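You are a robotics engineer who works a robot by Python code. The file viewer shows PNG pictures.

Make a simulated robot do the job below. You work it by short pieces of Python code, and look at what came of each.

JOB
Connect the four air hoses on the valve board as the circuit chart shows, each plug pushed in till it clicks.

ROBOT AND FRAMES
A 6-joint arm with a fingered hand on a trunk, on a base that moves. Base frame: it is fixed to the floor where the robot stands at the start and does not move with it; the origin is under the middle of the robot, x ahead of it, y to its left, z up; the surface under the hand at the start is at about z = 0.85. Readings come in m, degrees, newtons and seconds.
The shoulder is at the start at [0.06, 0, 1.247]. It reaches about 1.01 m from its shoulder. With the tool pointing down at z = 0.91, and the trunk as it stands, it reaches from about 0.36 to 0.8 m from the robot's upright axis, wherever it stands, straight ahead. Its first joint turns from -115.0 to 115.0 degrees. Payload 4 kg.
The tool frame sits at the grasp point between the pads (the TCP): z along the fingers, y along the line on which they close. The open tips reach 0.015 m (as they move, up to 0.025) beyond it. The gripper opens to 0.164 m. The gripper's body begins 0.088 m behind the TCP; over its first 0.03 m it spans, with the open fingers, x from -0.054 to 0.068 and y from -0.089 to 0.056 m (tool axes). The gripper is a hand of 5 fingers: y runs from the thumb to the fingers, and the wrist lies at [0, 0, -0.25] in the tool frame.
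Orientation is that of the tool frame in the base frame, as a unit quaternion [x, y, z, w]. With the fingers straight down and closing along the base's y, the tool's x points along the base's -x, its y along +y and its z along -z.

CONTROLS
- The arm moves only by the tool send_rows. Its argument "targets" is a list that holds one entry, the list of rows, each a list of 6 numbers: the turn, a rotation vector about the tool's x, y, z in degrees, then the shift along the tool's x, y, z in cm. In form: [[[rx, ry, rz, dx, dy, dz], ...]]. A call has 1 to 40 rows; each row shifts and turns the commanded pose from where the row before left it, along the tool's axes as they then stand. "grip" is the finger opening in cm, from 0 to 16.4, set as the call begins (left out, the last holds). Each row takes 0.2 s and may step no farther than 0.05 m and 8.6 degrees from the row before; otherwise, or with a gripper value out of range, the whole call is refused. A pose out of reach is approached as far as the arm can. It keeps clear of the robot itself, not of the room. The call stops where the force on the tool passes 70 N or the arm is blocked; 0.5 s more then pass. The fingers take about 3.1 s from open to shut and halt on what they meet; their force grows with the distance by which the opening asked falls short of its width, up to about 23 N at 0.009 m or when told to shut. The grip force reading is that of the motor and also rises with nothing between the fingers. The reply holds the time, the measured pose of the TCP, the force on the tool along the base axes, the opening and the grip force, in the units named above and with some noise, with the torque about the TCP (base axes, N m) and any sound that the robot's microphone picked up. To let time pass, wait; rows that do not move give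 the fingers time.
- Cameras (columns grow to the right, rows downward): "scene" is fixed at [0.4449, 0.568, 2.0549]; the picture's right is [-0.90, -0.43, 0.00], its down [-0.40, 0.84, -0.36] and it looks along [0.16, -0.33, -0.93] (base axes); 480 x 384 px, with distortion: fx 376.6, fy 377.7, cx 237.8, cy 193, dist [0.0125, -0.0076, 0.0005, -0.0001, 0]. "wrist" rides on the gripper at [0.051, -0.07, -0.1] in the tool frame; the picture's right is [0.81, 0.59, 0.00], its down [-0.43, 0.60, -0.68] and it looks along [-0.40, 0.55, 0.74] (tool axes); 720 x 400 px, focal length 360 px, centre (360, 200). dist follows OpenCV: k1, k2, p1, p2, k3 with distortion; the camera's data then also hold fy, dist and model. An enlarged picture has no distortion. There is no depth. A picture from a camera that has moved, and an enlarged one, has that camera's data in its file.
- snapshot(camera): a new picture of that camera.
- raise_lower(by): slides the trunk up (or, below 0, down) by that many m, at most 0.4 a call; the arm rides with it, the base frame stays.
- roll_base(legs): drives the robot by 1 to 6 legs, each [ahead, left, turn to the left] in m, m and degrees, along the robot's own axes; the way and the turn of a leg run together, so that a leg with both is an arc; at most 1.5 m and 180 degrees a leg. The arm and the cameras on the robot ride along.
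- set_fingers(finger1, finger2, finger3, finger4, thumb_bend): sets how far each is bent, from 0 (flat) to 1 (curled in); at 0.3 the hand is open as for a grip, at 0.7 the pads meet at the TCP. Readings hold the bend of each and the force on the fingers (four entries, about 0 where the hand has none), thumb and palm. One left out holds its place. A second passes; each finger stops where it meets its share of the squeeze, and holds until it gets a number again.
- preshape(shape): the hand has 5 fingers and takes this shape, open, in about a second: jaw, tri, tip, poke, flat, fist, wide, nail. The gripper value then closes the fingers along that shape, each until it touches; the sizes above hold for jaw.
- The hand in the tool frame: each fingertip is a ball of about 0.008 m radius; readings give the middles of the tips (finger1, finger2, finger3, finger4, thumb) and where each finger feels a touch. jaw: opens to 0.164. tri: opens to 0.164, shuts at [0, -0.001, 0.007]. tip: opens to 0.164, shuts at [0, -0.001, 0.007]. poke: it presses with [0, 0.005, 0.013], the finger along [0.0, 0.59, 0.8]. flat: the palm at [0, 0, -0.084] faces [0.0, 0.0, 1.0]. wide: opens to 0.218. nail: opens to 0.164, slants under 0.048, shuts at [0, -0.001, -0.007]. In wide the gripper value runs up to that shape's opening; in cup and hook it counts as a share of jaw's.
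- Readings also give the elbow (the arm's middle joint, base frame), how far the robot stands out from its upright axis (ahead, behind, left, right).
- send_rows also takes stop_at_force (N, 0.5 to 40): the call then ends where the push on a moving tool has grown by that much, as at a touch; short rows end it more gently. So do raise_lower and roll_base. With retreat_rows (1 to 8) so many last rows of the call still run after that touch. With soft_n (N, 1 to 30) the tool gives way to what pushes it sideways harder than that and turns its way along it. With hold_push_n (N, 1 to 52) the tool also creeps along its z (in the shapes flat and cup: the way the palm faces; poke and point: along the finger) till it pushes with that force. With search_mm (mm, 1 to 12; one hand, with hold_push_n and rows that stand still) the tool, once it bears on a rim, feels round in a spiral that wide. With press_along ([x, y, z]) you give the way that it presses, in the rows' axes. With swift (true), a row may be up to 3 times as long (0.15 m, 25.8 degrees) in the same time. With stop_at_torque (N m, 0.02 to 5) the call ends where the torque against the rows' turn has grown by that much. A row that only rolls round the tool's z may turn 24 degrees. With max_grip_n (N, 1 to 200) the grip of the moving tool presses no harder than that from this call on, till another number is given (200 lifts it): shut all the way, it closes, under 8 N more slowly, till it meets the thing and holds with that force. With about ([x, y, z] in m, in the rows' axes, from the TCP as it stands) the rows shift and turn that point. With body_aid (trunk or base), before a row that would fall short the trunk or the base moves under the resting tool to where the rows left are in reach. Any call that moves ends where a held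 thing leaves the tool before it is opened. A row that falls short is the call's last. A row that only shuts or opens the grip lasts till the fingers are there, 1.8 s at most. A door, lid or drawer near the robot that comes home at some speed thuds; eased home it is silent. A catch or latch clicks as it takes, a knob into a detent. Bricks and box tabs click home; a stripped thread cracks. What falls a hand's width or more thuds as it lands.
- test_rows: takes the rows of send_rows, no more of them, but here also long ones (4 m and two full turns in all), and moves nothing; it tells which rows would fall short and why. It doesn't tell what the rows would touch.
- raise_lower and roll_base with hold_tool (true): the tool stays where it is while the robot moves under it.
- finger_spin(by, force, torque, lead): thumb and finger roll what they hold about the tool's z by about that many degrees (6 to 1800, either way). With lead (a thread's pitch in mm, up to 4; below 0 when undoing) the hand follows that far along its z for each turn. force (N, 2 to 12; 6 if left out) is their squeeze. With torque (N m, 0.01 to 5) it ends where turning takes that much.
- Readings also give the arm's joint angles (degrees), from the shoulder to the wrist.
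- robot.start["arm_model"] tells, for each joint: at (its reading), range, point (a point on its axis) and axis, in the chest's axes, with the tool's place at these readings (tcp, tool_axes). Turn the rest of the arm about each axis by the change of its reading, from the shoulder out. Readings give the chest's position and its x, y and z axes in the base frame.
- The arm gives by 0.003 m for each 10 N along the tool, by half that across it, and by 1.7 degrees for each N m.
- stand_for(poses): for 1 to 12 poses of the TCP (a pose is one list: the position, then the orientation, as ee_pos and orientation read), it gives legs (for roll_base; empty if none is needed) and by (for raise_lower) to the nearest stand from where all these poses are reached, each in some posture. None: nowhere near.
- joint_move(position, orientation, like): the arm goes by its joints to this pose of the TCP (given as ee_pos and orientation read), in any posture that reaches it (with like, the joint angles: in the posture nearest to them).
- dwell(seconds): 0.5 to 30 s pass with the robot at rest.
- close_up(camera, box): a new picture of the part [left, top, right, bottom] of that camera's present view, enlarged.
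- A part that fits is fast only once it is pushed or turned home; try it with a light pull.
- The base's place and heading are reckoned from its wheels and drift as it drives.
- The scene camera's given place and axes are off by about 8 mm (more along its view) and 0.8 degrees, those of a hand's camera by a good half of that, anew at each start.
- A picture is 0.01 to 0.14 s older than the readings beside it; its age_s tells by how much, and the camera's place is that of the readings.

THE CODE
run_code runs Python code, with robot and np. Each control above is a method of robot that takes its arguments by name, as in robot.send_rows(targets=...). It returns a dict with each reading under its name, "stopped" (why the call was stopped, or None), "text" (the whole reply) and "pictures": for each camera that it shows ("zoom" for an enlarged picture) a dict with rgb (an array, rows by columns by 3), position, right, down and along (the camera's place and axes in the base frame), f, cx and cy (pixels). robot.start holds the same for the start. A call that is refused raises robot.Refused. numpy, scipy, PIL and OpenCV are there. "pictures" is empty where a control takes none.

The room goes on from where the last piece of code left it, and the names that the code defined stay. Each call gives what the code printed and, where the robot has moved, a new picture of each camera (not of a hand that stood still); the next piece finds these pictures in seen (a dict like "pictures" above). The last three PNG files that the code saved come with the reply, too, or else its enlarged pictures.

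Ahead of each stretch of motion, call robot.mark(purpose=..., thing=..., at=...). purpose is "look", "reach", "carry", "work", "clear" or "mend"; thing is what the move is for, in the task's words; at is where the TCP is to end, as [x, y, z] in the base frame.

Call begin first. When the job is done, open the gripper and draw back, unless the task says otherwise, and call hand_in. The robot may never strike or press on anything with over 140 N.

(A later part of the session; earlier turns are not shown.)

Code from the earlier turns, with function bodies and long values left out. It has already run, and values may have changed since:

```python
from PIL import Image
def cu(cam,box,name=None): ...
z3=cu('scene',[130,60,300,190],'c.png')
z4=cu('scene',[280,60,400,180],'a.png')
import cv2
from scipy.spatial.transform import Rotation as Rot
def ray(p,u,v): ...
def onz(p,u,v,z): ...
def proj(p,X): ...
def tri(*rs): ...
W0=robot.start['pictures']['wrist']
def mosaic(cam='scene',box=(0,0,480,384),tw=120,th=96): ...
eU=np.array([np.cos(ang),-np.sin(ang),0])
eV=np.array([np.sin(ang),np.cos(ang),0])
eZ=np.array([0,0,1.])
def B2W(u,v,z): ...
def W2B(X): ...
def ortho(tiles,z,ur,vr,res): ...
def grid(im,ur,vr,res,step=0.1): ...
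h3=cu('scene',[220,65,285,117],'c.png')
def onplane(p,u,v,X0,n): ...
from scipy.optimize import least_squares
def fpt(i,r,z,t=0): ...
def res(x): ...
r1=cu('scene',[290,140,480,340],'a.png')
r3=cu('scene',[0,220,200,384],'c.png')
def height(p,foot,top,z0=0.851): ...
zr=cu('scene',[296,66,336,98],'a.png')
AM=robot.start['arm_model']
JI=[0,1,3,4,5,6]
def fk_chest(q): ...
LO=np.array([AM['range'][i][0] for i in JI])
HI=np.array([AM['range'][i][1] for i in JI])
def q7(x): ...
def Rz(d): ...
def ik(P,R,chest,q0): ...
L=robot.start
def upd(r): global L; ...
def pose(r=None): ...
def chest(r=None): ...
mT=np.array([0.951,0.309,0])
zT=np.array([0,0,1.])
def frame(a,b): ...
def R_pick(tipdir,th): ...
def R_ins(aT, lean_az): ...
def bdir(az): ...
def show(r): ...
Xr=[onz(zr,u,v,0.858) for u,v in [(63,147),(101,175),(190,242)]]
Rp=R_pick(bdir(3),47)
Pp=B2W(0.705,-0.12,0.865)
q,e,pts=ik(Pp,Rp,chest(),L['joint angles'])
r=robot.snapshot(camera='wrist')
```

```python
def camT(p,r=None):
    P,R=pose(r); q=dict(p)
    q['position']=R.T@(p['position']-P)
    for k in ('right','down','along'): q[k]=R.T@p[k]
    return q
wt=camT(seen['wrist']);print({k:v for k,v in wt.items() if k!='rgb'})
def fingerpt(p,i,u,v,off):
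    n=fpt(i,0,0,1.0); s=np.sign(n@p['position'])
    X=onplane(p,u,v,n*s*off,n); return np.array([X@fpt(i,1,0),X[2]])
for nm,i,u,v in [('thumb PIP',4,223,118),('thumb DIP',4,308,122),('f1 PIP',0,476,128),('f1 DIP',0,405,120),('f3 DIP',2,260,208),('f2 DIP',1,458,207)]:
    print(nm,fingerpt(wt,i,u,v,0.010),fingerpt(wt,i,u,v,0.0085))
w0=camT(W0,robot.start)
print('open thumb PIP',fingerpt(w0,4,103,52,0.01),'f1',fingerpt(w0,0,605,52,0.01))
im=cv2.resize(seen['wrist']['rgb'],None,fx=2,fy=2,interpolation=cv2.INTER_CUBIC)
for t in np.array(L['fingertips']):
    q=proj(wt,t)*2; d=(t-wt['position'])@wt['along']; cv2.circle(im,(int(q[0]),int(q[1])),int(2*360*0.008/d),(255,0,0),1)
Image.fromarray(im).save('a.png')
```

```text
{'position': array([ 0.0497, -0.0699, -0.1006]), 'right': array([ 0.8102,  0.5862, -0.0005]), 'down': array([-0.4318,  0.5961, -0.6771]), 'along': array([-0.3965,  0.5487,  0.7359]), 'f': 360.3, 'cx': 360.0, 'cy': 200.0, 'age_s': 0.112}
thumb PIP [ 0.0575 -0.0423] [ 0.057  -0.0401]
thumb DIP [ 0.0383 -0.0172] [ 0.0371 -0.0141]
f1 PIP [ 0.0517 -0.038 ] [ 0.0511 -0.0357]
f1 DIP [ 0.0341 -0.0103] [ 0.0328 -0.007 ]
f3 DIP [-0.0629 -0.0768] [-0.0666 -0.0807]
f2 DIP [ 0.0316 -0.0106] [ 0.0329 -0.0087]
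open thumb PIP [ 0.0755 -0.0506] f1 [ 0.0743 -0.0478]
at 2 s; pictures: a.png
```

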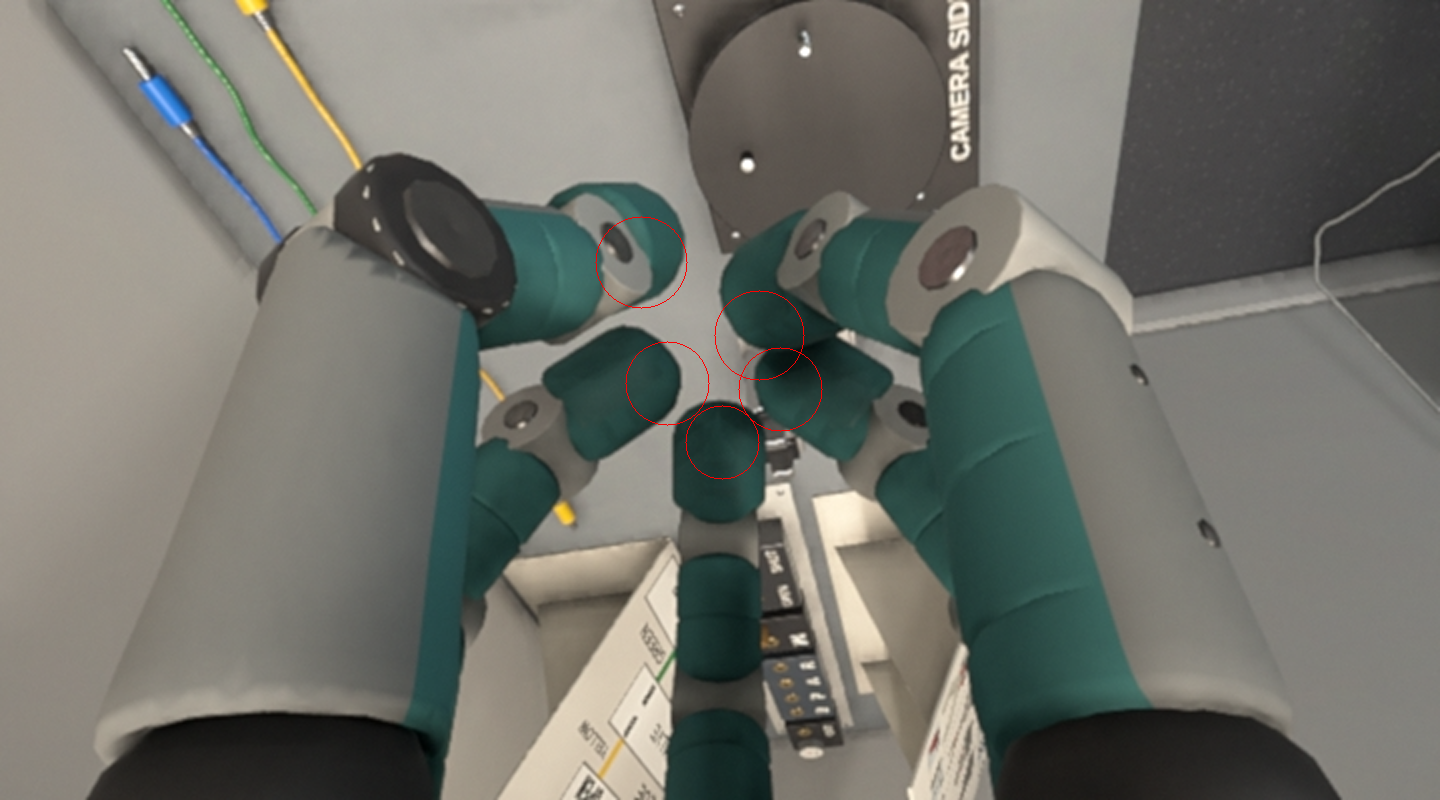

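```python
def r_of(b): return 0.09+(b-0.3)*(0.008-0.09)/0.4
def b_of(r): return 0.3+(r-0.09)*0.4/(0.008-0.09)
def finger_pts(i,r):
    rs=[0.008,0.024,0.09]
    pip=(np.interp(r,rs,[0.046,0.057,0.075]),np.interp(r,rs,[-0.037,-0.039,-0.045]))
    dip=(np.interp(r,rs,[0.0215,0.037,0.0864]),np.interp(r,rs,[-0.011,-0.0125,-0.012]))
    return [fpt(i,0.048,-0.087),fpt(i,*pip),fpt(i,*dip),fpt(i,r,0.007)]
def seg(a,b,ra,rb,n,name): return [(a+(b-a)*t,ra+(rb-ra)*t,name) for t in np.linspace(0,1,n)]
camP=np.array([0.051,-0.07,-0.1]);camA=np.array([-0.40,0.55,0.74])
def hand_spheres(rs):
    S=[]
    for i,r in enumerate(rs):
        b,p,d,t=finger_pts(i,r);n='f%d'%(i+1)
        S+=seg(b,p,0.011,0.011,5,n+'prox')+seg(p,d,0.011,0.009,4,n+'mid')+seg(d,t,0.009,0.008,4,n+'tip')
    for a in np.radians(np.arange(0,360,36)): S.append((np.array([0.038*np.sin(a),0.038*np.cos(a),-0.104]),0.02,'palm'))
    S+=seg(np.array([0,0,-0.125]),np.array([0,0,-0.17]),0.042,0.04,3,'neck')+seg(np.array([0,0,-0.19]),np.array([0,0,-0.25]),0.048,0.058,4,'wrist')
    S+=seg(camP-camA*0.012,camP-camA*0.03,0.02,0.02,2,'cam')+seg(camP-camA*0.025,np.array([0.024,-0.032,-0.15]),0.012,0.012,4,'cambr')
    return np.array([s[0] for s in S]),np.array([s[1] for s in S]),[s[2] for s in S]
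def sbox(X,lo,hi):
    q=np.maximum(np.array(lo)-X,X-np.array(hi));return np.linalg.norm(np.maximum(q,0),axis=1)+np.minimum(q.max(1),0)
def sslab(X,u0,z0,u1,z1,v0,v1,t=0.004):
    d=np.array([u1-u0,z1-z0]);Ln=np.linalg.norm(d);d/=Ln
    a=(X[:,0]-u0)*d[0]+(X[:,2]-z0)*d[1];n=(X[:,0]-u0)*d[1]-(X[:,2]-z0)*d[0]
    return sbox(np.c_[a,X[:,1],n],[0,v0,0],[Ln,v1,t])
def scyl(X,u,v,r,z1):
    q=np.c_[np.hypot(X[:,0]-u,X[:,1]-v)-r,X[:,2]-z1];return np.linalg.norm(np.maximum(q,0),axis=1)+np.minimum(q.max(1),0)
ZT=0.850;ZB=0.893
PORT=dict(SHUT=0.578,OPEN=0.640,IN=0.728,R=0.787,A=0.828,P=0.867,B=0.907,OUT=0.968);PU=0.609
ENV={'table':lambda X:sbox(X,[0.29,-1,0.8],[0.88,1.08,ZT]),'wall':lambda X:0.885-X[:,0],'lwall':lambda X:1.09-X[:,1],
'air':lambda X:sslab(X,0.676,0.853,0.825,1.115,0.565,0.995),'bsign':lambda X:sslab(X,0.341,0.853,0.489,1.115,0.538,0.962),
'rib1':lambda X:np.maximum(sbox(X,[0.35,0.622,0.85],[0.517,0.628,1.10]),(X[:,0]-0.517)+(X[:,2]-0.853)*0.14),
'rib2':lambda X:np.maximum(sbox(X,[0.35,0.873,0.85],[0.517,0.879,1.10]),(X[:,0]-0.517)+(X[:,2]-0.853)*0.14),
'blocks':lambda X:sbox(X,[0.563,0.553,0.85],[0.631,1.025,ZB]),'gauge':lambda X:scyl(X,0.609,1.005,0.018,0.908),'cone':lambda X:scyl(X,0.615,0.695,0.008,0.915),
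'scrap':lambda X:sbox(X,[0.578,-0.101,0.85],[0.668,0.055,0.879]),'bottle':lambda X:np.minimum(scyl(X,0.45,-0.2165,0.029,0.985),scyl(X,0.45,-0.2165,0.013,1.022)),
'jaws':lambda X:sbox(X,[0.495,-0.072,0.85],[0.545,0.05,0.992]),'parts':lambda X:sbox(X,[0.32,-0.1,0.85],[0.55,0.06,0.865]),
'turn':lambda X:sbox(X,[0.38,0.09,0.85],[0.56,0.265,0.905]),'module':lambda X:sbox(X,[0.47,0.30,0.85],[0.565,0.44,0.92]),
'nut':lambda X:scyl(X,0.732,0.186,0.013,0.864),'sign3':lambda X:sbox(X,[0.68,-0.65,0.85],[0.87,-0.208,1.115])}
BW=np.c_[eU,eV,eZ]
def clear(P,R,rs,pts=None,n=5,skip=(),extra={}):
    C,Rd,N=hand_spheres(rs);X=(P+C@R.T)
    if pts is not None:
        S=seg(pts[5],pts[4],0.052,0.055,8,'fore')+seg(pts[4],pts[3],0.055,0.065,4,'fore')+seg(pts[3],pts[1],0.065,0.07,8,'upper')
        X=np.r_[X,[s[0] for s in S]];Rd=np.r_[Rd,[s[1] for s in S]];N=N+[s[2] for s in S]
    Xb=X@BW;out=[]
    for k,f in {**ENV,**extra}.items():
        if k in skip: continue
        d=f(Xb)-Rd;i=d.argmin();out.append((round(d[i]*1000),k,N[i]))
    return sorted(out)[:n]
PAIR={'12':(0,1,72),'t4':(4,3,-144),'23':(1,2,0),'34':(2,3,-72)}
def lowdir(pair): a=np.radians(PAIR[pair][2]);return np.array([np.sin(a),np.cos(a),0])
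def pinch_c(pair,r=0.0255): return lowdir(pair)*r*0.809+zT*0.007
def plug_a(pair,th): t=np.radians(th);return -np.cos(t)*lowdir(pair)+np.sin(t)*zT
def R_pick(pair,az,th):
    t=np.radians(th);d=np.sin(t)*lowdir(pair)+np.cos(t)*zT
    return frame(bdir(az),-eZ)@frame(plug_a(pair,th),d).T
def R_ins(pair,aT,az):
    return frame(-eZ,bdir(az))@frame(aT,-lowdir(pair)-0.5*zT).T
def rs_of(pair,rp,rsp): 
    rs=[rsp]*5;rs[PAIR[pair][0]]=rp;rs[PAIR[pair][1]]=rp;return rs
# analytic IK
ax=[np.array(a)/max(np.linalg.norm(a),1e-9) for a in AM['axis']];ap=[np.array(p) for p in AM['point']]
wT=np.array(AM['tool_axes'])@(ap[5]-np.array(AM['tcp']))
def ika(P,R,ch,q0=None,both=False):
    cp,cR=ch;W=cR.T@(P+R@wT-cp);Rc=cR.T@R
    S=ap[1];l1=np.linalg.norm(ap[3]-S);l2=np.linalg.norm(ap[5]-ap[3])
    yaw=np.degrees(np.arctan2(W[1]-ap[0][1],W[0]-ap[0][0]));yaw0=np.degrees(np.arctan2(ap[5][1]-ap[0][1],ap[5][0]-ap[0][0]))
    def pl(W):
        h=np.hypot(*(W-S)[:2]);z=(W-S)[2];D=np.hypot(h,z)
        if D>l1+l2: return None
        return np.degrees(np.arctan2(z,h)+np.arccos((l1*l1+D*D-l2*l2)/(2*l1*D))),np.degrees(np.arccos((l1*l1+l2*l2-D*D)/(2*l1*l2)))
    a=pl(W);b=pl(ap[5])
    if a is None: return None
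    q=np.array(AM['at'],float);q[0]-=yaw-yaw0;q[1]-=a[0]-b[0];q[3]-=a[1]-b[1]
    q[4]=0;q[5]=0;q[6]=0
    _,Rz0,pts=fk_chest(q)
    q2=q.copy();q2[5]=30;a6=Rot.from_matrix(Rz0.T@fk_chest(q2)[1]).as_rotvec();a6/=np.linalg.norm(a6)
    F=frame(zT,a6)[:,[2,1,0]]*np.array([-1,1,1])
    e=Rot.from_matrix(F.T@Rz0.T@Rc@F).as_euler('ZYZ',degrees=True)
    wr=lambda x:(x+180)%360-180
    sols=[np.r_[q[:4],e],np.r_[q[:4],wr(e[0]+180),-e[1],wr(e[2]+180)]]
    pts=[cR@p+cp for p in pts]
    if both: return sols,pts
    q0=np.array(q0 if q0 is not None else L['joint angles'])
    s=min(sols,key=lambda s:np.abs(wr(s-q0)).sum());s=q0+wr(s-q0)
    return s,pts
print(ika(*pose(),chest())[0],L['joint angles'])
for pair in ('12','t4'):
  for (u,v,az,th) in [(0.697,-0.118,4.5,18),(0.76,-0.118,0,50),(0.76,-0.10,10,50)]:
    R=R_pick(pair,az,th);P=B2W(u,v,ZT+0.009)-R@pinch_c(pair)
    sols,pts=ika(P,R,chest(),both=True)
    print(pair,u,th,[np.round(s) for s in sols],clear(P,R,rs_of(pair,0.0255,0.029),pts))
```

```text
[  14.7505    7.0626    0.      109.9916   -0.1593   63.0291 -104.5659] [14.9, 6.9, 0.0, 110.1, 0.0, 63.1, -104.9]
12 0.697 18 [array([  37.,   58.,    0.,   84.,   15.,   22., -140.]), array([  37.,   58.,    0.,   84., -165.,  -22.,   40.])] [(-5, 'scrap', 'f2mid'), (0, 'sign3', 'cam'), (1, 'table', 'f1tip'), (88, 'jaws', 'wrist'), (99, 'parts', 'f2prox')]
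12 0.76 50 [array([ 38.,  61.,   0.,  93., 152.,  25.,  87.]), array([ 38.,  61.,   0.,  93., -28., -25., -93.])] [(-6, 'sign3', 'cam'), (1, 'table', 'f1tip'), (13, 'scrap', 'f2prox'), (16, 'jaws', 'wrist'), (84, 'bottle', 'wrist')]
12 0.76 50 [array([ 39.,  61.,   0.,  92., 133.,  28.,  98.]), array([ 39.,  61.,   0.,  92., -47., -28., -82.])] [(-17, 'sign3', 'cam'), (1, 'table', 'f1tip'), (10, 'scrap', 'f2prox'), (26, 'jaws', 'wrist'), (79, 'bottle', 'wrist')]
t4 0.697 18 [array([37., 58.,  0., 84., 15., 22.,  4.]), array([  37.,   58.,    0.,   84., -165.,  -22., -176.])] [(-5, 'scrap', 'f5mid'), (1, 'table', 'f4tip'), (25, 'sign3', 'f3prox'), (73, 'jaws', 'cam'), (99, 'parts', 'f5prox')]
t4 0.76 50 [array([  38.,   61.,    0.,   93.,  152.,   25., -129.]), array([ 38.,  61.,   0.,  93., -28., -25.,  51.])] [(1, 'table', 'f4tip'), (13, 'scrap', 'f5prox'), (16, 'jaws', 'wrist'), (23, 'sign3', 'f3prox'), (84, 'bottle', 'wrist')]
t4 0.76 50 [array([  39.,   61.,    0.,   92.,  133.,   28., -118.]), array([ 39.,  61.,   0.,  92., -47., -28.,  62.])] [(1, 'table', 'f4tip'), (10, 'scrap', 'f5prox'), (26, 'jaws', 'wrist'), (39, 'sign3', 'palm'), (79, 'bottle', 'wrist')]
at 2 s; pictures: none, as the robot has not moved
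```

```python
from scipy.interpolate import PchipInterpolator
from scipy.spatial.transform import RotationSpline, Slerp
CMD=[(np.array(robot.start['ee_pos'])+np.array(L['ee_pos']))/2,pose()[1]]
def plan(wps,c=np.zeros(3),v=0.035,w=7.0,start=None,ease=2.5):
    P0,R0=start or CMD
    Xs=[P0+R0@c]+[np.array(x) for x,_ in wps];Rs=[R0]+[r for _,r in wps]
    s=[0]
    for i in range(1,len(Xs)):
        s.append(s[-1]+max(np.linalg.norm(Xs[i]-Xs[i-1])/v,np.degrees(Rot.from_matrix(Rs[i-1].T@Rs[i]).magnitude())/w,0.05))
    fx=PchipInterpolator(s,np.array(Xs));sl=Slerp(s,Rot.from_matrix(Rs))
    ss=np.linspace(0,s[-1],600);X=fx(ss);RR=sl(ss);P=X-RR.apply(c)
    dm=np.maximum(np.linalg.norm(np.diff(P,axis=0),axis=1)/v,np.degrees((RR[:-1].inv()*RR[1:]).magnitude())/w)+1e-9
    m=np.r_[0,np.cumsum(dm)];n=1
    while True:
        k=np.arange(n)+0.5;sp=np.minimum(1,np.minimum(k+0.3,n-k+0.3)/ease) if ease else np.ones(n)
        if sp.sum()>=m[-1]: break
        n+=1
    si=np.clip(np.interp(np.cumsum(sp)/sp.sum()*m[-1],m,ss),0,s[-1])
    RR=sl(si);return [(x-r@c,r) for x,r in zip(fx(si),RR.as_matrix())]
def rows_of(ps,start=None):
    P,R=start or CMD;rows=[]
    for p,r in ps:
        rows.append([float(x) for x in np.r_[np.degrees(Rot.from_matrix(R.T@r).as_rotvec()),R.T@(p-P)*100]]);P,R=p,r
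    return rows
def check(ps,rs,ch=None,q0=None,verbose=False,skip=(),extra={}):
    q=np.array(q0 if q0 is not None else L['joint angles']);worst={};Q=[q]
    for i,(p,r) in enumerate(ps):
        s=ika(p,r,ch or chest(),q)
        if s is None: print('row',i,'out of reach');return None
        q,pts=s;Q.append(q);cl=clear(p,r,rs,pts,skip=skip,extra=extra)
        if verbose: print(i,W2B(p),np.round(q),cl[:2])
        for d,k,n in cl:
            if k not in worst or d<worst[k][0]: worst[k]=(d,k,n,i)
    Q=np.array(Q)
    print(len(ps),'rows; qmin',np.round(Q.min(0)[JI]),'qmax',np.round(Q.max(0)[JI]),'maxstep',np.round(np.abs(np.diff(Q,axis=0)).max(0)[JI]),'end',np.round(q[JI]),'LIMIT!' if (Q[:,JI]<LO).any() or (Q[:,JI]>HI).any() else '')
    print('   ',sorted(worst.values())[:5]);return q
LOG=[]
def go(ps,**kw):
    global CMD
    for i in range(0,len(ps),40):
        part=ps[i:i+40]
        r=upd(robot.send_rows(targets=[rows_of(part)],**kw));LOG.append(r)
        if r['stopped']:
            CMD=list(pose(r));break
        CMD=[part[-1][0],part[-1][1]]
    show(r);P,R=pose(r)
    print('  meas-cmd mm',np.round((P-CMD[0])@BW*1000,1),'deg',np.round(np.degrees(Rot.from_matrix(R@CMD[1].T).as_rotvec())@BW,2))
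    return r
def fingers(pair=None,rp=None,rsp=None):
    names=['finger1','finger2','finger3','finger4','thumb_bend'];kw={}
    for i in range(5):
        x=rp if i in PAIR[pair][:2] else rsp
        if x is not None: kw[names[i]]=float(b_of(x))
    r=upd(robot.set_fingers(**kw));LOG.append(r);show(r);t=np.array(r['fingertips'])
    print('  r',np.round(np.hypot(t[:,0],t[:,1]),4),'z',t[:,2],'pair dist',np.linalg.norm(t[PAIR[pair][0]]-t[PAIR[pair][1]]).round(4));return r
def fl(x): return [round(float(a),4) for a in x]
pair='t4'
for th in (0,5,8,12):
    R=R_pick(pair,4.5,th);P=B2W(0.699,-0.1178,ZT+0.009)-R@pinch_c(pair)
    print(th,clear(P,R,rs_of(pair,0.032,0.032)))
R1=R_pick(pair,4.5,6);c=pinch_c(pair)
ps=plan([(B2W(0.68,-0.125,1.06),Slerp([0,1],Rot.from_matrix([CMD[1],R1]))(0.7).as_matrix()),(B2W(0.699,-0.118,0.905),R1)],c)
check(ps,[0.032]*5)
print(robot.test_rows(targets=[rows_of(ps)])['text'])
```

```text
0 [(1, 'table', 'f1tip'), (4, 'scrap', 'f5mid'), (26, 'sign3', 'f3prox'), (95, 'wall', 'f2prox'), (114, 'jaws', 'cam')]
5 [(1, 'scrap', 'f5mid'), (1, 'table', 'f4tip'), (26, 'sign3', 'f3prox'), (100, 'wall', 'f2prox'), (103, 'jaws', 'cam')]
8 [(-1, 'scrap', 'f5mid'), (0, 'table', 'f4tip'), (26, 'sign3', 'f3prox'), (96, 'jaws', 'cam'), (103, 'wall', 'f2prox')]
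12 [(-3, 'scrap', 'f5mid'), (0, 'table', 'f4tip'), (25, 'sign3', 'f3prox'), (87, 'jaws', 'cam'), (104, 'parts', 'f5prox')]
23 rows; qmin [  15.    7.   72.   -0.   44. -105.] qmax [ 36.  59. 110.   4.  63.  17.] maxstep [3. 3. 3. 0. 2. 7.] end [35. 59. 72.  3. 44. 17.] 
    [(26, 'sign3', 'f3prox', 22), (27, 'scrap', 'f5tip', 22), (46, 'table', 'f4tip', 22), (100, 'jaws', 'f5prox', 19), (101, 'wall', 'f2prox', 22)]
every row is in reach
fingertips at the last pose, as now bent (base frame): [[0.626, -0.374, 0.915], [0.63, -0.387, 0.916], [0.62, -0.409, 0.909], [0.609, -0.388, 0.914], [0.606, -0.364, 0.906]]
at 2 s; pictures: scene, wrist
```

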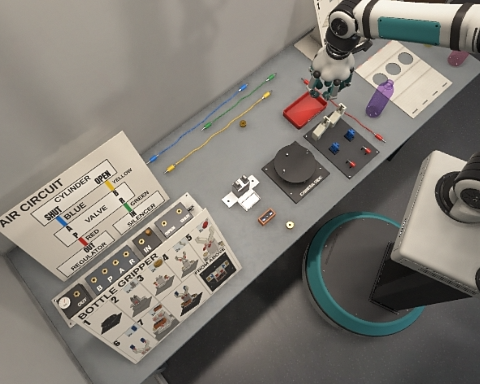

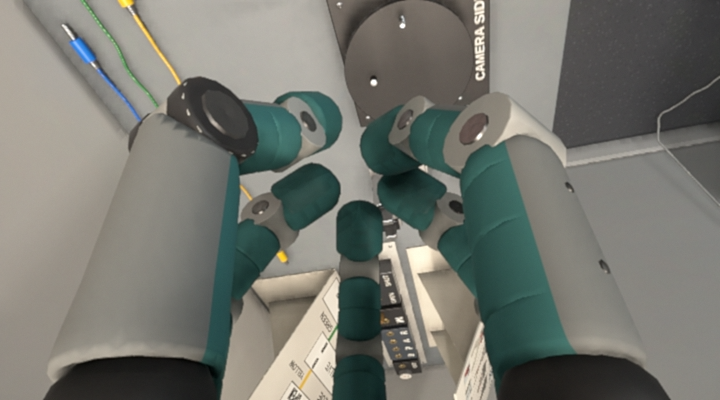

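```python
zr=cu('scene',[296,68,326,92],'a.png')
robot.mark(purpose='reach',thing='red hose plug',at=fl(ps[-1][0]))
fingers(pair,0.032,0.032)
go(ps)
```

```text
t 3.2 stopped None B [0.5102 0.0849 1.1929] F [0.3, -0.1, -0.3] T [-0.04, -0.02, 0.02] q [14.9, 6.9, 0.0, 110.1, -0.1, 63.1, -104.9]
  bend [0.58, 0.58, 0.58, 0.58, 0.59] ff [0.1, 0.1, 0.0, 0.0, 0.0, 0.0] gap 0.0226 gf 0.1 {}
  r [0.0317 0.032  0.0323 0.0317 0.0321] z [0.0067 0.0059 0.0064 0.0072 0.0075] pair dist 0.0368
t 8.8 stopped None B [ 0.7199 -0.1176  0.9156] F [-0.5, -0.4, 0.0] T [0.01, -0.04, 0.01] q [35.3, 58.4, 0.0, 72.1, 2.6, 43.9, 16.6]
  bend [0.58, 0.58, 0.58, 0.58, 0.59] ff [0.0, 0.0, 0.0, 0.0, 0.0, 0.0] gap 0.0227 gf 0.0 {}
  meas-cmd mm [ 1.2 -1.1  1.5] deg [-0.12  0.26  0.4 ]
at 9 s; pictures: scene, wrist, a.png
```

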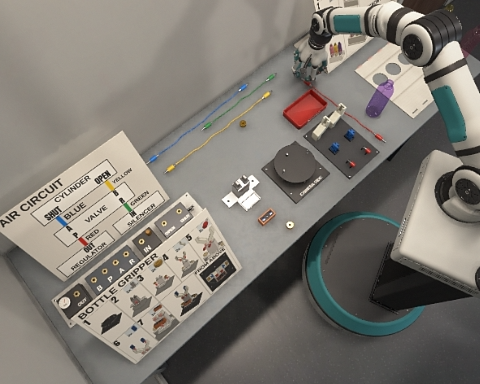

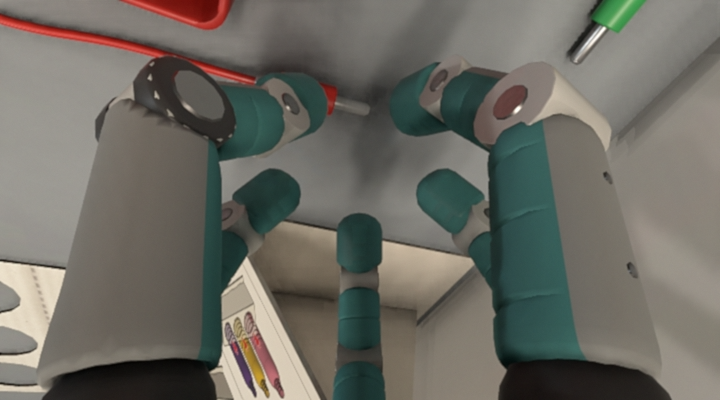

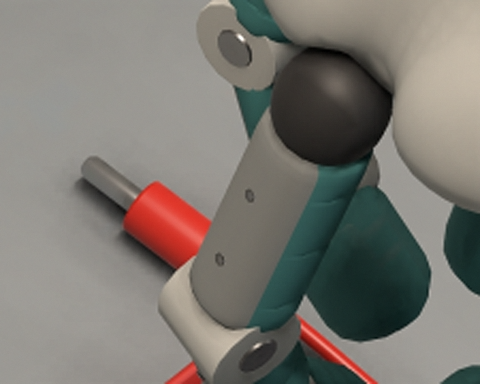

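```python
POSE={0:((np.array(robot.start['ee_pos'])+np.array(LOG[0]['ee_pos']))/2,pose(robot.start)[1]),1:(CMD[0].copy(),CMD[1].copy())}
wa=cu('wrist',[140,0,500,200],'a.png')
wb=cu('wrist',[400,0,720,178],'b.png')
sa=cu('scene',[280,40,350,96],'c.png')
W1=seen['wrist']
for p in (W1,wa,wb): 
    R=CMD[1];print(R.T@(p['position']-CMD[0]),R.T@p['right'],R.T@p['along'])
```

```text
[ 0.0519 -0.0666 -0.1025] [0.8122 0.5833 0.004 ] [-0.3967  0.5474  0.737 ]
[ 0.0519 -0.0666 -0.1025] [0.8122 0.5833 0.004 ] [-0.3967  0.5474  0.737 ]
[ 0.0519 -0.0666 -0.1025] [0.8122 0.5833 0.004 ] [-0.3967  0.5474  0.737 ]
at 9 s; pictures: a.png, b.png, c.png
```

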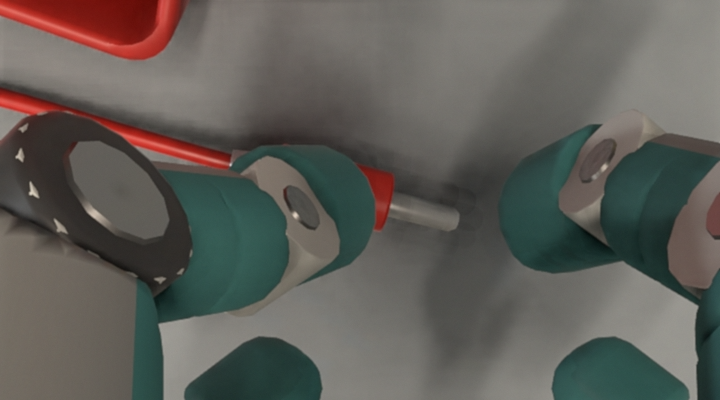

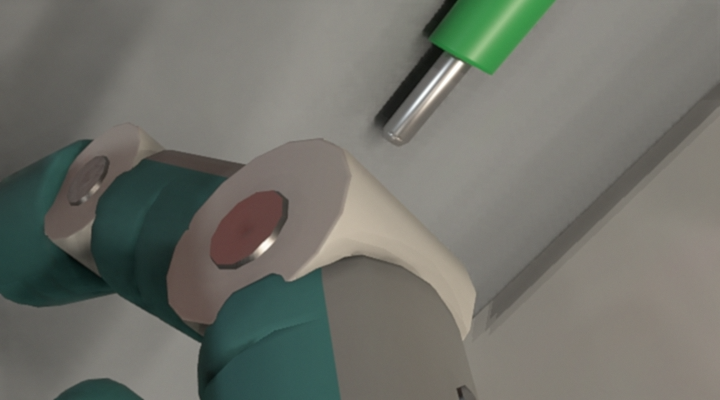

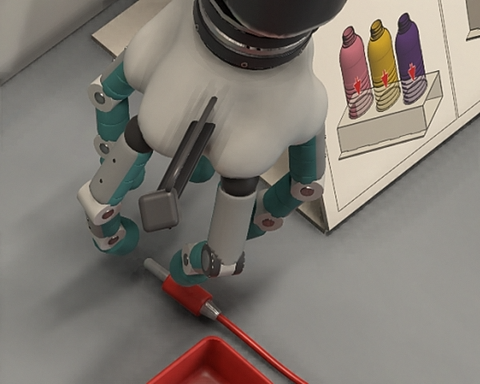

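```python
def orth(r,d,a):
    M=np.c_[r,d,a];U,_,Vt=np.linalg.svd(M);return U@Vt
Ms=[];Ps=[]
for r in [robot.start,LOG[-1]]:
    if 'wrist' in r['pictures']:
        p=camT(r['pictures']['wrist'],r);Ms.append(np.c_[p['right'],p['down'],p['along']]);Ps.append(p['position']);print(p['position'],p['right'],p['down'],p['along'])
WC0=(Ps[0],orth(*Ms[0].T))
def wcamT(p,WC=None):
    WC=WC or WC0;q=dict(p);q['position']=WC[0];q['right'],q['down'],q['along']=WC[1].T;return q
def overlay(p,pts,name,scale=2,rad=0.008,col=(255,0,0)):
    im=cv2.resize(p['rgb'],None,fx=scale,fy=scale,interpolation=cv2.INTER_CUBIC)
    for t in pts:
        q=(proj(p,t)+0.5)*scale-0.5; d=(t-p['position'])@p['along']
        cv2.circle(im,(int(round(q[0])),int(round(q[1]))),max(2,int(round(scale*p['f']*rad/d))),col,1)
    Image.fromarray(im).save(name)
wc=cu('wrist',[200,50,520,290])
tp=[fpt(i,0.032,0.007) for i in range(5)]
overlay(wcamT(wc),tp,'a.png')
sb=cu('scene',[285,55,330,91])
overlay(sb,[CMD[0]+CMD[1]@t for t in tp]+[CMD[0]+CMD[1]@camP],'b.png')
print(W2B(tri(ray(wa,459,220),ray(sa,146,261))[0]),tri(ray(wa,459,220),ray(sa,146,261))[1])
print(W2B(tri(ray(wb,392,140),ray(h3,416,61))[0]),tri(ray(wb,392,140),ray(h3,416,61))[1])
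print({k:v for k,v in wc.items() if k!='rgb'})
```

```text
[ 0.0501 -0.0698 -0.1015] [ 0.8096  0.5871 -0.0003] [-0.4314  0.5947 -0.6785] [-0.3981  0.5494  0.7346]
[ 0.7316 -0.1152  0.8589] [0.0005, 0.0005]
[ 0.812  -0.0595  0.8594] [0.0, 0.0]
{'position': array([ 0.6116, -0.2963,  1.0136]), 'right': array([0.9954, 0.0049, 0.0953]), 'down': array([-0.0632, -0.7146,  0.6967]), 'along': array([ 0.0715, -0.6996, -0.711 ]), 'f': 600.6, 'cx': 360.0, 'cy': 250.0, 'age_s': 0.111}
at 9 s; pictures: a.png, b.png
```

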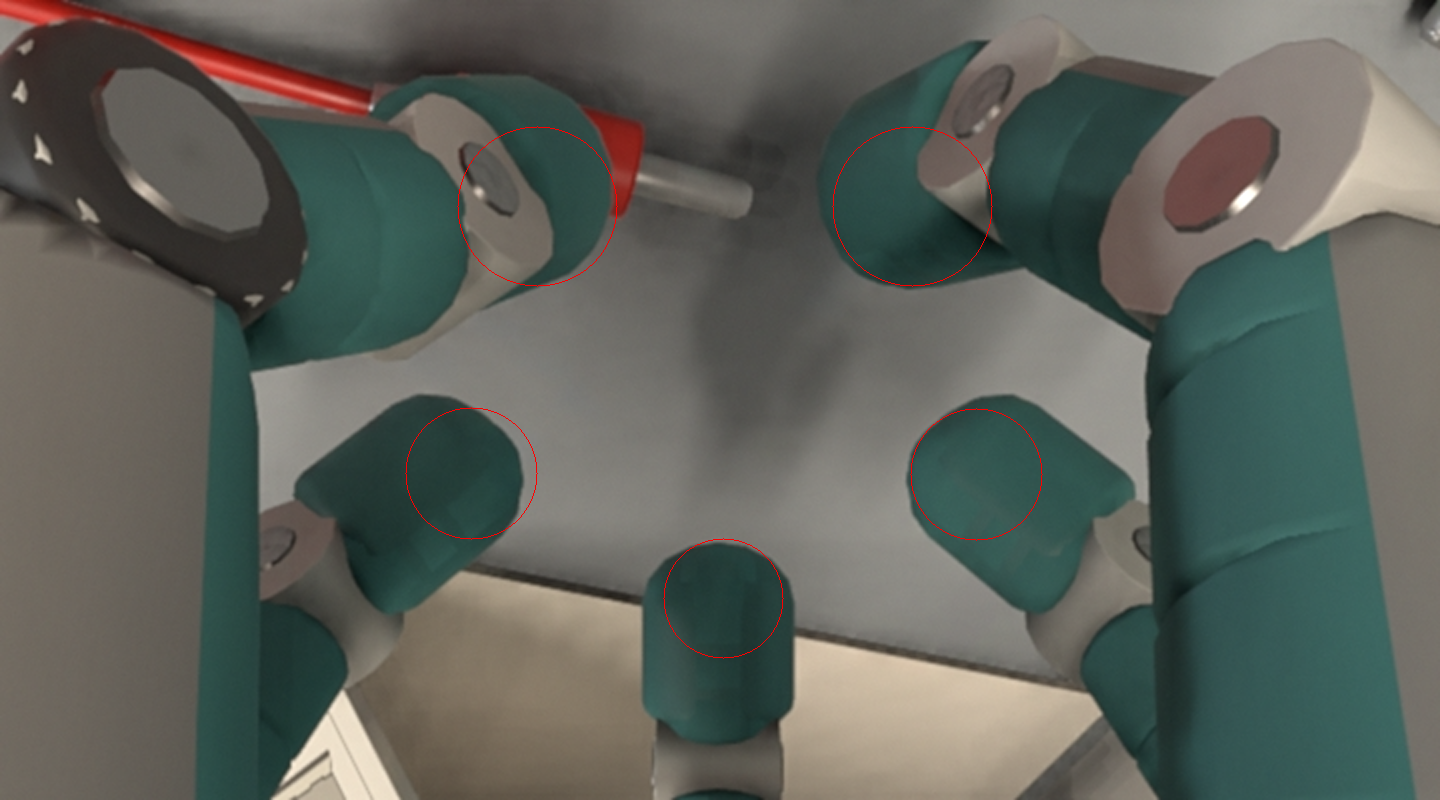

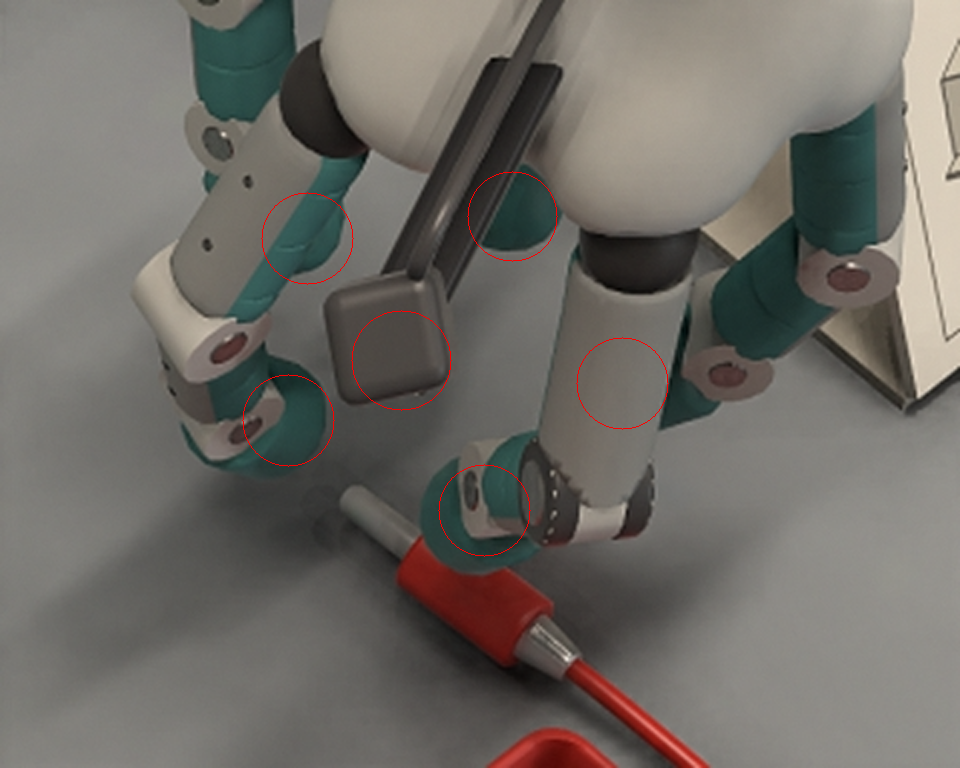

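```python
c=pinch_c(pair,0.032)
ps=plan([(B2W(0.701,-0.1180,0.869),R1)],c,v=0.02)
go(ps)
ps=plan([(B2W(0.701,-0.1180,0.856),R1)],c,v=0.002,ease=0)
r=go(ps,stop_at_force=2.0)
print(r['text'])
P,R=pose();print([W2B(P+R@t) for t in np.array(r['fingertips'])])
sb=cu('scene',[285,58,330,94],'a.png')
```

```text
t 10.0 stopped None B [ 0.7275 -0.1157  0.8799] F [-0.4, 0.5, -0.1] T [0.01, 0.01, -0.02] q [34.9, 63.4, 0.0, 68.4, 2.6, 42.6, 17.0]
  bend [0.58, 0.58, 0.58, 0.58, 0.59] ff [0.0, 0.0, 0.0, 0.0, 0.0, 0.0] gap 0.0227 gf 0.0 {}
  meas-cmd mm [1.5 0.3 1.2] deg [-0.05  0.17  0.51]
t 12.1 stopped stopped in row 7: the force on the tool changed by as much as was asked; the commanded pose now lies on the row's line, as far along as the tool got B [ 0.7273 -0.1147  0.8678] F [0.7, -0.1, 0.3] T [0.0, 0.03, 0.03] q [34.9, 64.5, 0.0, 68.0, 2.7, 41.9, 16.9]
  bend [0.58, 0.58, 0.58, 0.58, 0.57] ff [0.1, 0.0, 0.0, 0.1, 0.6, 0.1] gap 0.0236 gf 0.0 {'touch': [None, None, None, None, [-0.0049, -0.0356, 0.015]]}
  meas-cmd mm [0. 0. 0.] deg [0. 0. 0.]
t: 12.1
ee_pos: [0.6272, -0.3856, 0.8678]
orientation: [0.949, 0.312, 0.041, 0.029]
ft_force: [0.7, -0.1, 0.3]
ft_torque: [0.0, 0.03, 0.03]
finger_gap: 0.0236
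grasp_force: 0.0
shape: fingers
bend: [0.58, 0.58, 0.58, 0.58, 0.57]
finger forces: [0.1, 0.0, 0.0, 0.1, 0.6, 0.1]
fingertips: [[0.0302, -0.0096, 0.0067], [0.0193, 0.0255, 0.0068], [-0.019, 0.0261, 0.0064], [-0.0308, -0.0101, 0.0053], [0.0009, -0.0327, 0.0058]]
touch: [-, -, -, -, [-0.0049, -0.0356, 0.015]]
joint angles: [34.9, 64.5, 0.0, 68.0, 2.7, 41.9, 16.9]
elbow: [0.3361, -0.1922, 1.3642]
joints allow a turn about the tool's z of: [150.0, -190.0]
trunk travel left (down, up): [-0.775, 0.215]
robot x, y, heading: [0.0004, -0.0024, -0.1]
stands out: [0.695, 0.308, 0.308, 0.458]
chest position: [0.0027, -0.0019, 1.2462]
chest axes: [[1.0, 0.0, -0.0019], [0.0, 1.0, 0.0007], [0.0019, -0.0007, 1.0]]
stopped in row 7: the force on the tool changed by as much as was asked; the commanded pose now lies on the row's line, as far along as the tool got
[array([ 0.7352, -0.0838,  0.8622]), array([ 0.7596, -0.1113,  0.8642]), array([ 0.7404, -0.1444,  0.8624]), array([ 0.7034, -0.1359,  0.8599]), array([ 0.7004, -0.097 ,  0.8594])]
at 12 s; pictures: scene, wrist, a.png
```

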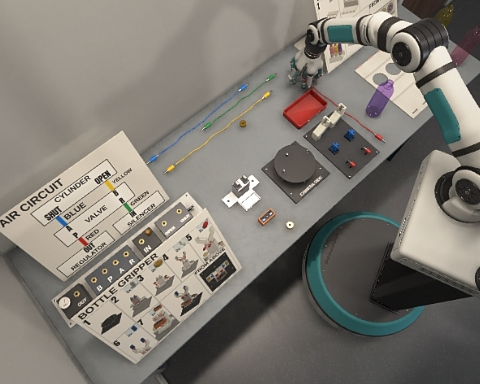

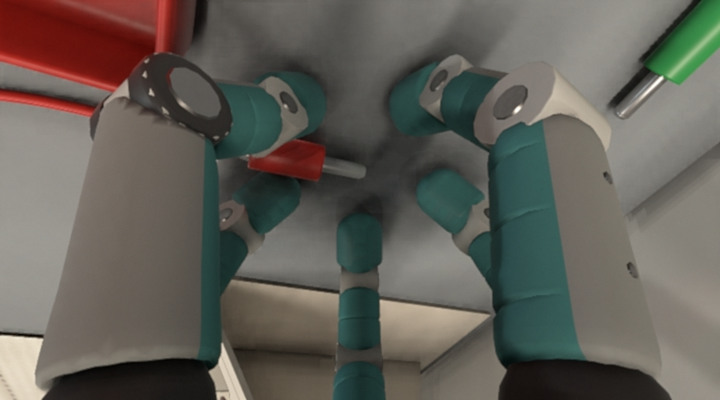

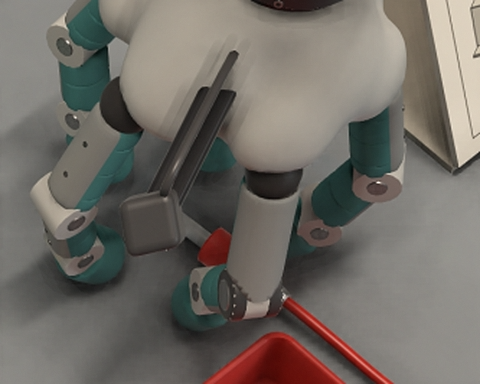

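```python
CMD=[ps[-1][0]+B2W(0.0013,0.0003,0),Rot.from_rotvec(BW@np.radians([-0.08,0.2,0.45])).as_matrix()@ps[-1][1]];CMD[0][2]=0.8678
def go(ps,gain=0.35,**kw):
    global CMD
    for i in range(0,len(ps),40):
        part=ps[i:i+40];start=CMD
        r=upd(robot.send_rows(targets=[rows_of(part)],**kw));LOG.append(r)
        if r['stopped']:
            P,R=pose(r);pp=[tuple(start)]+list(part);best=None
            for (a,Ra),(b,Rb) in zip(pp[:-1],pp[1:]):
                for t in np.linspace(0,1,11):
                    X=a+(b-a)*t;Rr=Slerp([0,1],Rot.from_matrix([Ra,Rb]))(t).as_matrix()
                    d=np.linalg.norm(X-P)+0.1*Rot.from_matrix(Rr.T@R).magnitude()
                    if best is None or d<best[0]: best=(d,X,Rr)
            CMD=[best[1],best[2]];break
        CMD=[part[-1][0],part[-1][1]]
    show(r);P,R=pose(r);dP=P-CMD[0];dR=Rot.from_matrix(R@CMD[1].T).as_rotvec()
    print('  meas-cmd mm',np.round(dP@BW*1000,1),'deg',np.round(np.degrees(dR)@BW,2))
    if np.linalg.norm(r['ft_force'])<2: CMD=[CMD[0]+gain*dP,Rot.from_rotvec(gain*dR).as_matrix()@CMD[1]]
    for ln in r['text'].split('\n'):
        if 'click' in ln.lower() or 'sound' in ln.lower() or 'hear' in ln.lower(): print('  >>',ln)
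    return r
robot.mark(purpose='reach',thing='red hose plug',at=fl(CMD[0]))
r=fingers(pair,0.022,None)
print(r['fingertips'])
wc=cu('wrist',[200,60,420,240],'a.png')
```

```text
t 13.3 stopped None B [ 0.7271 -0.1152  0.8697] F [-0.3, 0.4, 3.0] T [0.05, 0.07, 0.0] q [34.9, 64.5, 0.0, 67.9, 2.6, 42.2, 16.9]
  bend [0.58, 0.58, 0.58, 0.64, 0.63] ff [0.0, 0.0, 0.1, 0.5, 3.1, 0.1] gap 0.019 gf 2.2 {'touch': [None, None, None, [-0.0163, -0.0123, 0.0074], [-0.0056, -0.0262, 0.0156]]}
  r [0.0317 0.032  0.0323 0.0228 0.0243] z [0.0067 0.0068 0.0064 0.0058 0.0081] pair dist 0.0279
[[0.0302, -0.0096, 0.0067], [0.0193, 0.0255, 0.0068], [-0.019, 0.0261, 0.0064], [-0.0217, -0.007, 0.0058], [0.0001, -0.0243, 0.0081]]
at 13 s; pictures: scene, wrist, a.png
```

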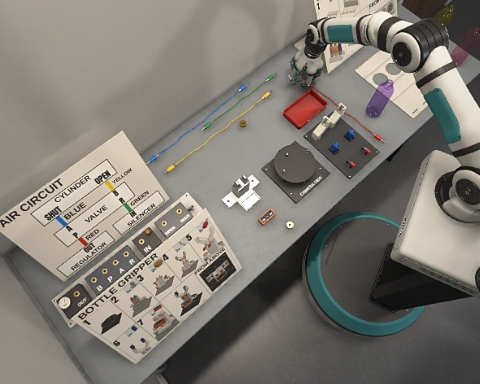

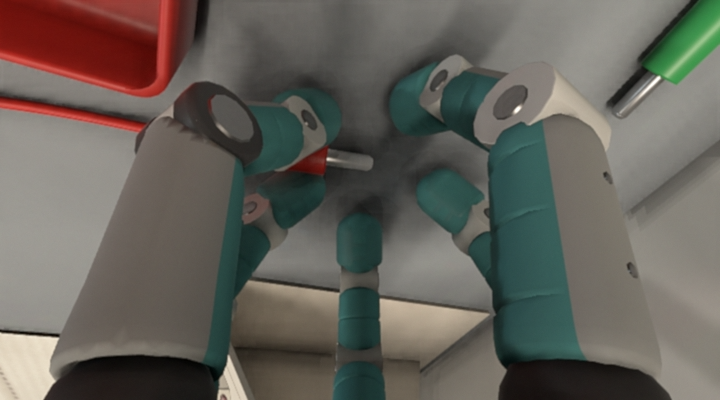

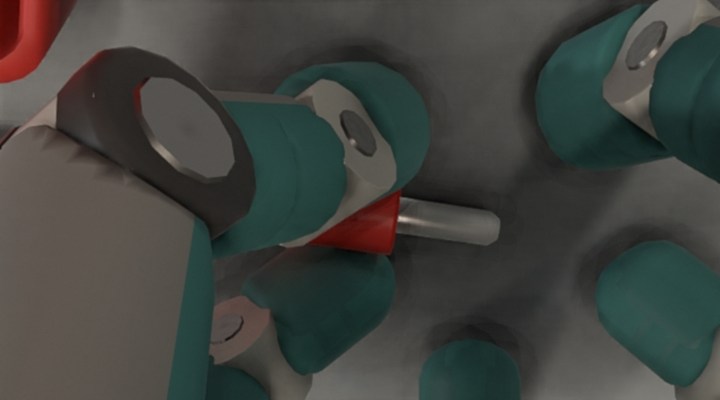

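```python
r=fingers(pair,0.014,None)
print(r['fingertips'])
wc=cu('wrist',[200,60,420,240],'a.png')
```

```text
t 17.0 stopped None B [ 0.7277 -0.1148  0.8712] F [-0.8, -0.9, 5.6] T [0.05, 0.09, 0.02] q [34.9, 64.4, 0.0, 67.9, 2.5, 42.2, 17.0]
  bend [0.58, 0.58, 0.58, 0.65, 0.67] ff [0.0, 0.0, 0.0, 8.6, 12.0, 0.1] gap 0.017 gf 10.5 {'touch': [None, None, None, [-0.0141, -0.006, 0.011], [-0.0046, -0.0173, 0.0132]]}
  r [0.0317 0.032  0.0323 0.0156 0.0197] z [0.0067 0.0068 0.0064 0.0076 0.01  ] pair dist 0.0233
[[0.0302, -0.0096, 0.0067], [0.0193, 0.0255, 0.0068], [-0.019, 0.0261, 0.0064], [-0.0154, -0.0024, 0.0076], [0.0, -0.0197, 0.01]]
at 17 s; pictures: scene, wrist, a.png
```

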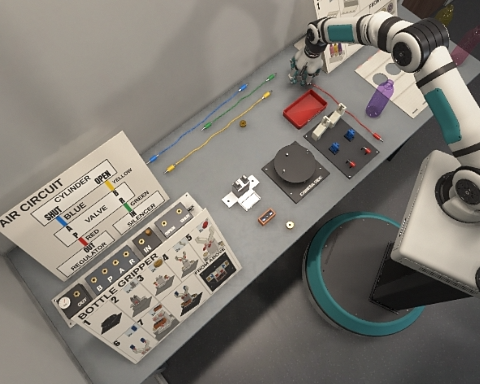

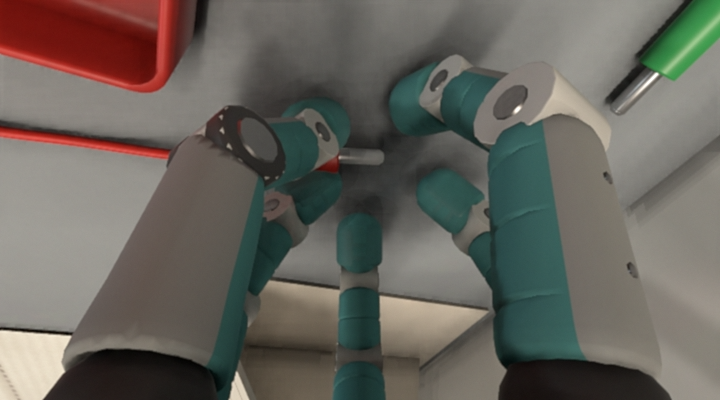

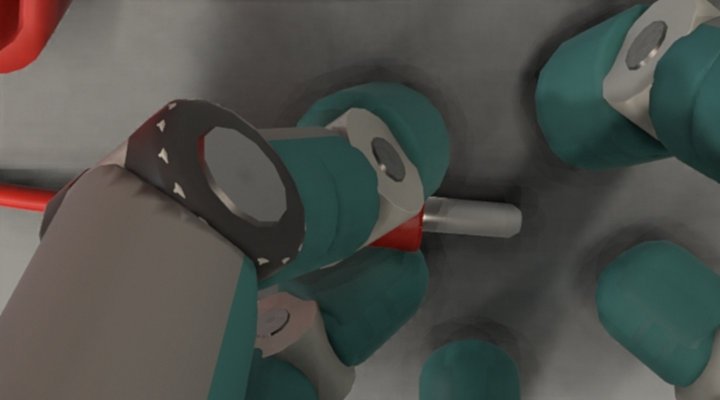

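```python
c=pinch_c(pair,0.018);X0=W2B(CMD[0]+CMD[1]@c);print(X0)
R2=R_pick(pair,8,6)
ps=plan([(B2W(X0[0]+0.004,X0[1],0.872),CMD[1]),(B2W(0.74,-0.112,0.875),R2),(B2W(0.775,-0.106,0.872),R2)],c,v=0.015)
check(ps,rs_of(pair,0.018,0.032))
robot.mark(purpose='carry',thing='red hose plug, clear of the scrap tray',at=fl(ps[-1][0]))
r=go(ps);print(r['fingertips'])
wc=cu('wrist',[200,60,420,240],'a.png')
sb=cu('scene',[275,45,345,101],'b.png')
```

```text
[ 0.7135 -0.1169  0.8594]
7 rows; qmin [33. 64. 45.  2. 42. 15.] qmax [35. 75. 68.  3. 54. 17.] maxstep [0. 3. 5. 0. 3. 1.] end [33. 75. 45.  2. 54. 16.] 
    [(6, 'table', 'f5tip', 0), (16, 'scrap', 'f5mid', 0), (26, 'sign3', 'f3prox', 0), (31, 'wall', 'f2prox', 6), (109, 'jaws', 'cam', 0)]
t 19.0 stopped None B [ 0.787  -0.105   0.8813] F [-0.8, -0.3, -1.4] T [0.0, 0.02, -0.02] q [33.3, 73.5, 0.0, 48.1, 2.6, 52.4, 16.1]
  bend [0.58, 0.58, 0.58, 0.7, 0.67] ff [0.0, 0.0, 0.0, 6.5, 6.3, 0.0] gap 0.0179 gf 6.1 {'touch': [None, None, None, [-0.0071, -0.0036, 0.0131], [-0.003, -0.0162, 0.0121]]}
  meas-cmd mm [-1.6 -0.9  0.8] deg [ 0.02 -0.43 -0.3 ]
[[0.0302, -0.0096, 0.0067], [0.0193, 0.0255, 0.0068], [-0.019, 0.0261, 0.0064], [-0.0085, -0.0004, 0.0045], [0.0006, -0.0217, 0.0105]]
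at 19 s; pictures: scene, wrist, a.png, b.png
```

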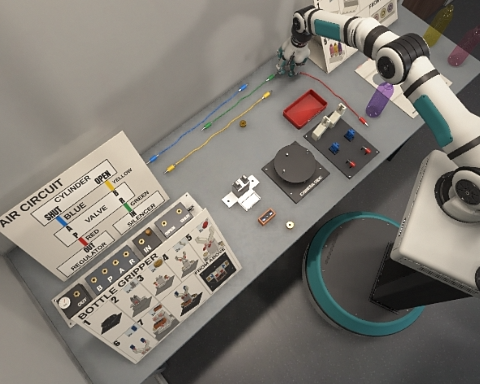

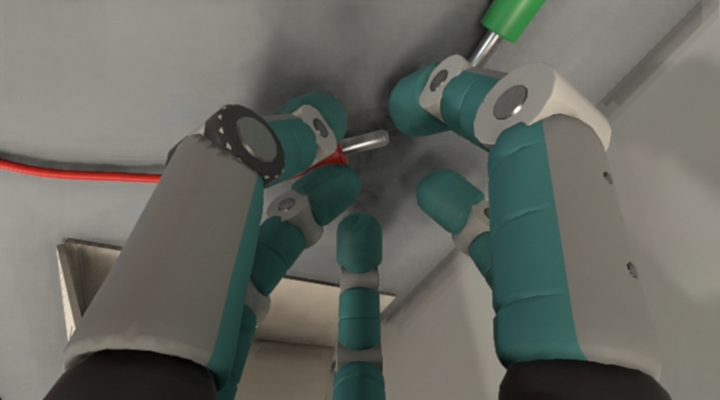

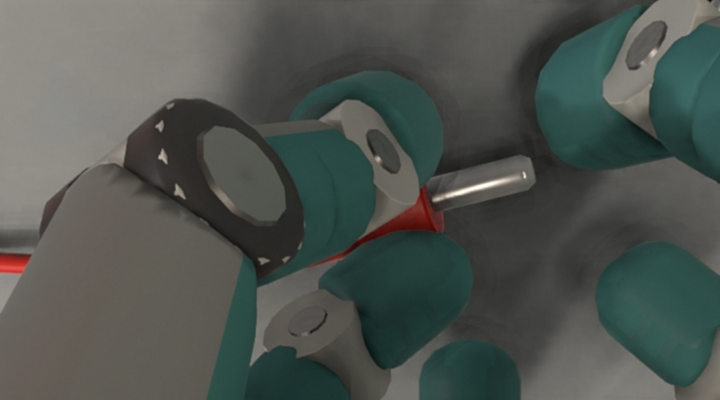

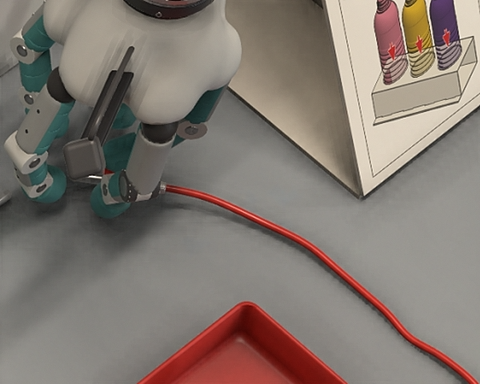

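```python
def wcam(p,ps=None,WC=None):
    P,R=ps or CMD;WC=WC or WC0;q=dict(p);q['position']=P+R@WC[0];q['right'],q['down'],q['along']=(R@WC[1]).T;return q
w=wcam(wc)
for z in (0.866,0.87,0.874):
    a=W2B(onz(w,533,172,z));b=W2B(onz(w,432,197,z));print(z,a,b,np.linalg.norm(a-b),np.degrees(np.arctan2(*(a-b)[[1,0]])),'ferrule end',W2B(onz(sb,165,188,z)))
print('hose',[W2B(onz(sb,u,v,0.855)) for u,v in [(240,211),(305,245),(410,340)]])
print('sign3 corner',W2B(onz(sb,361,198,0.852)))
print('green tip',W2B(onz(wcam(seen['wrist']),476,63,0.858)))
print('wall: table edge',[W2B(onz(wcam(seen['wrist']),u,v,0.85)) for u,v in [(607,100),(706,0),(385,318),(470,240)]])
wd=cu('wrist',[560,0,720,130],'a.png')
```

```text
0.866 [ 0.7944 -0.0905  0.866 ] [ 0.7804 -0.1017  0.866 ] 0.01792657802887552 38.81244434804169 ferrule end [ 0.7524 -0.1229  0.866 ]
0.87 [ 0.7924 -0.0883  0.87  ] [ 0.7789 -0.0991  0.87  ] 0.01729070582398013 38.81244434804169 ferrule end [ 0.7505 -0.1202  0.87  ]
0.874 [ 0.7905 -0.0861  0.874 ] [ 0.7775 -0.0966  0.874 ] 0.0166548336190848 38.81244434804133 ferrule end [ 0.7486 -0.1174  0.874 ]
hose [array([ 0.7179, -0.1508,  0.855 ]), array([ 0.6772, -0.1613,  0.855 ]), array([ 0.594 , -0.1584,  0.855 ])]
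sign3 corner [ 0.6796 -0.2108  0.852 ]
green tip [ 0.8123 -0.055   0.858 ]
wall: table edge [array([ 0.8815, -0.0464,  0.85  ]), array([ 0.8807, -0.004 ,  0.85  ]), array([ 0.8806, -0.2442,  0.85  ]), array([ 0.8844, -0.145 ,  0.85  ])]
at 19 s; pictures: a.png
```

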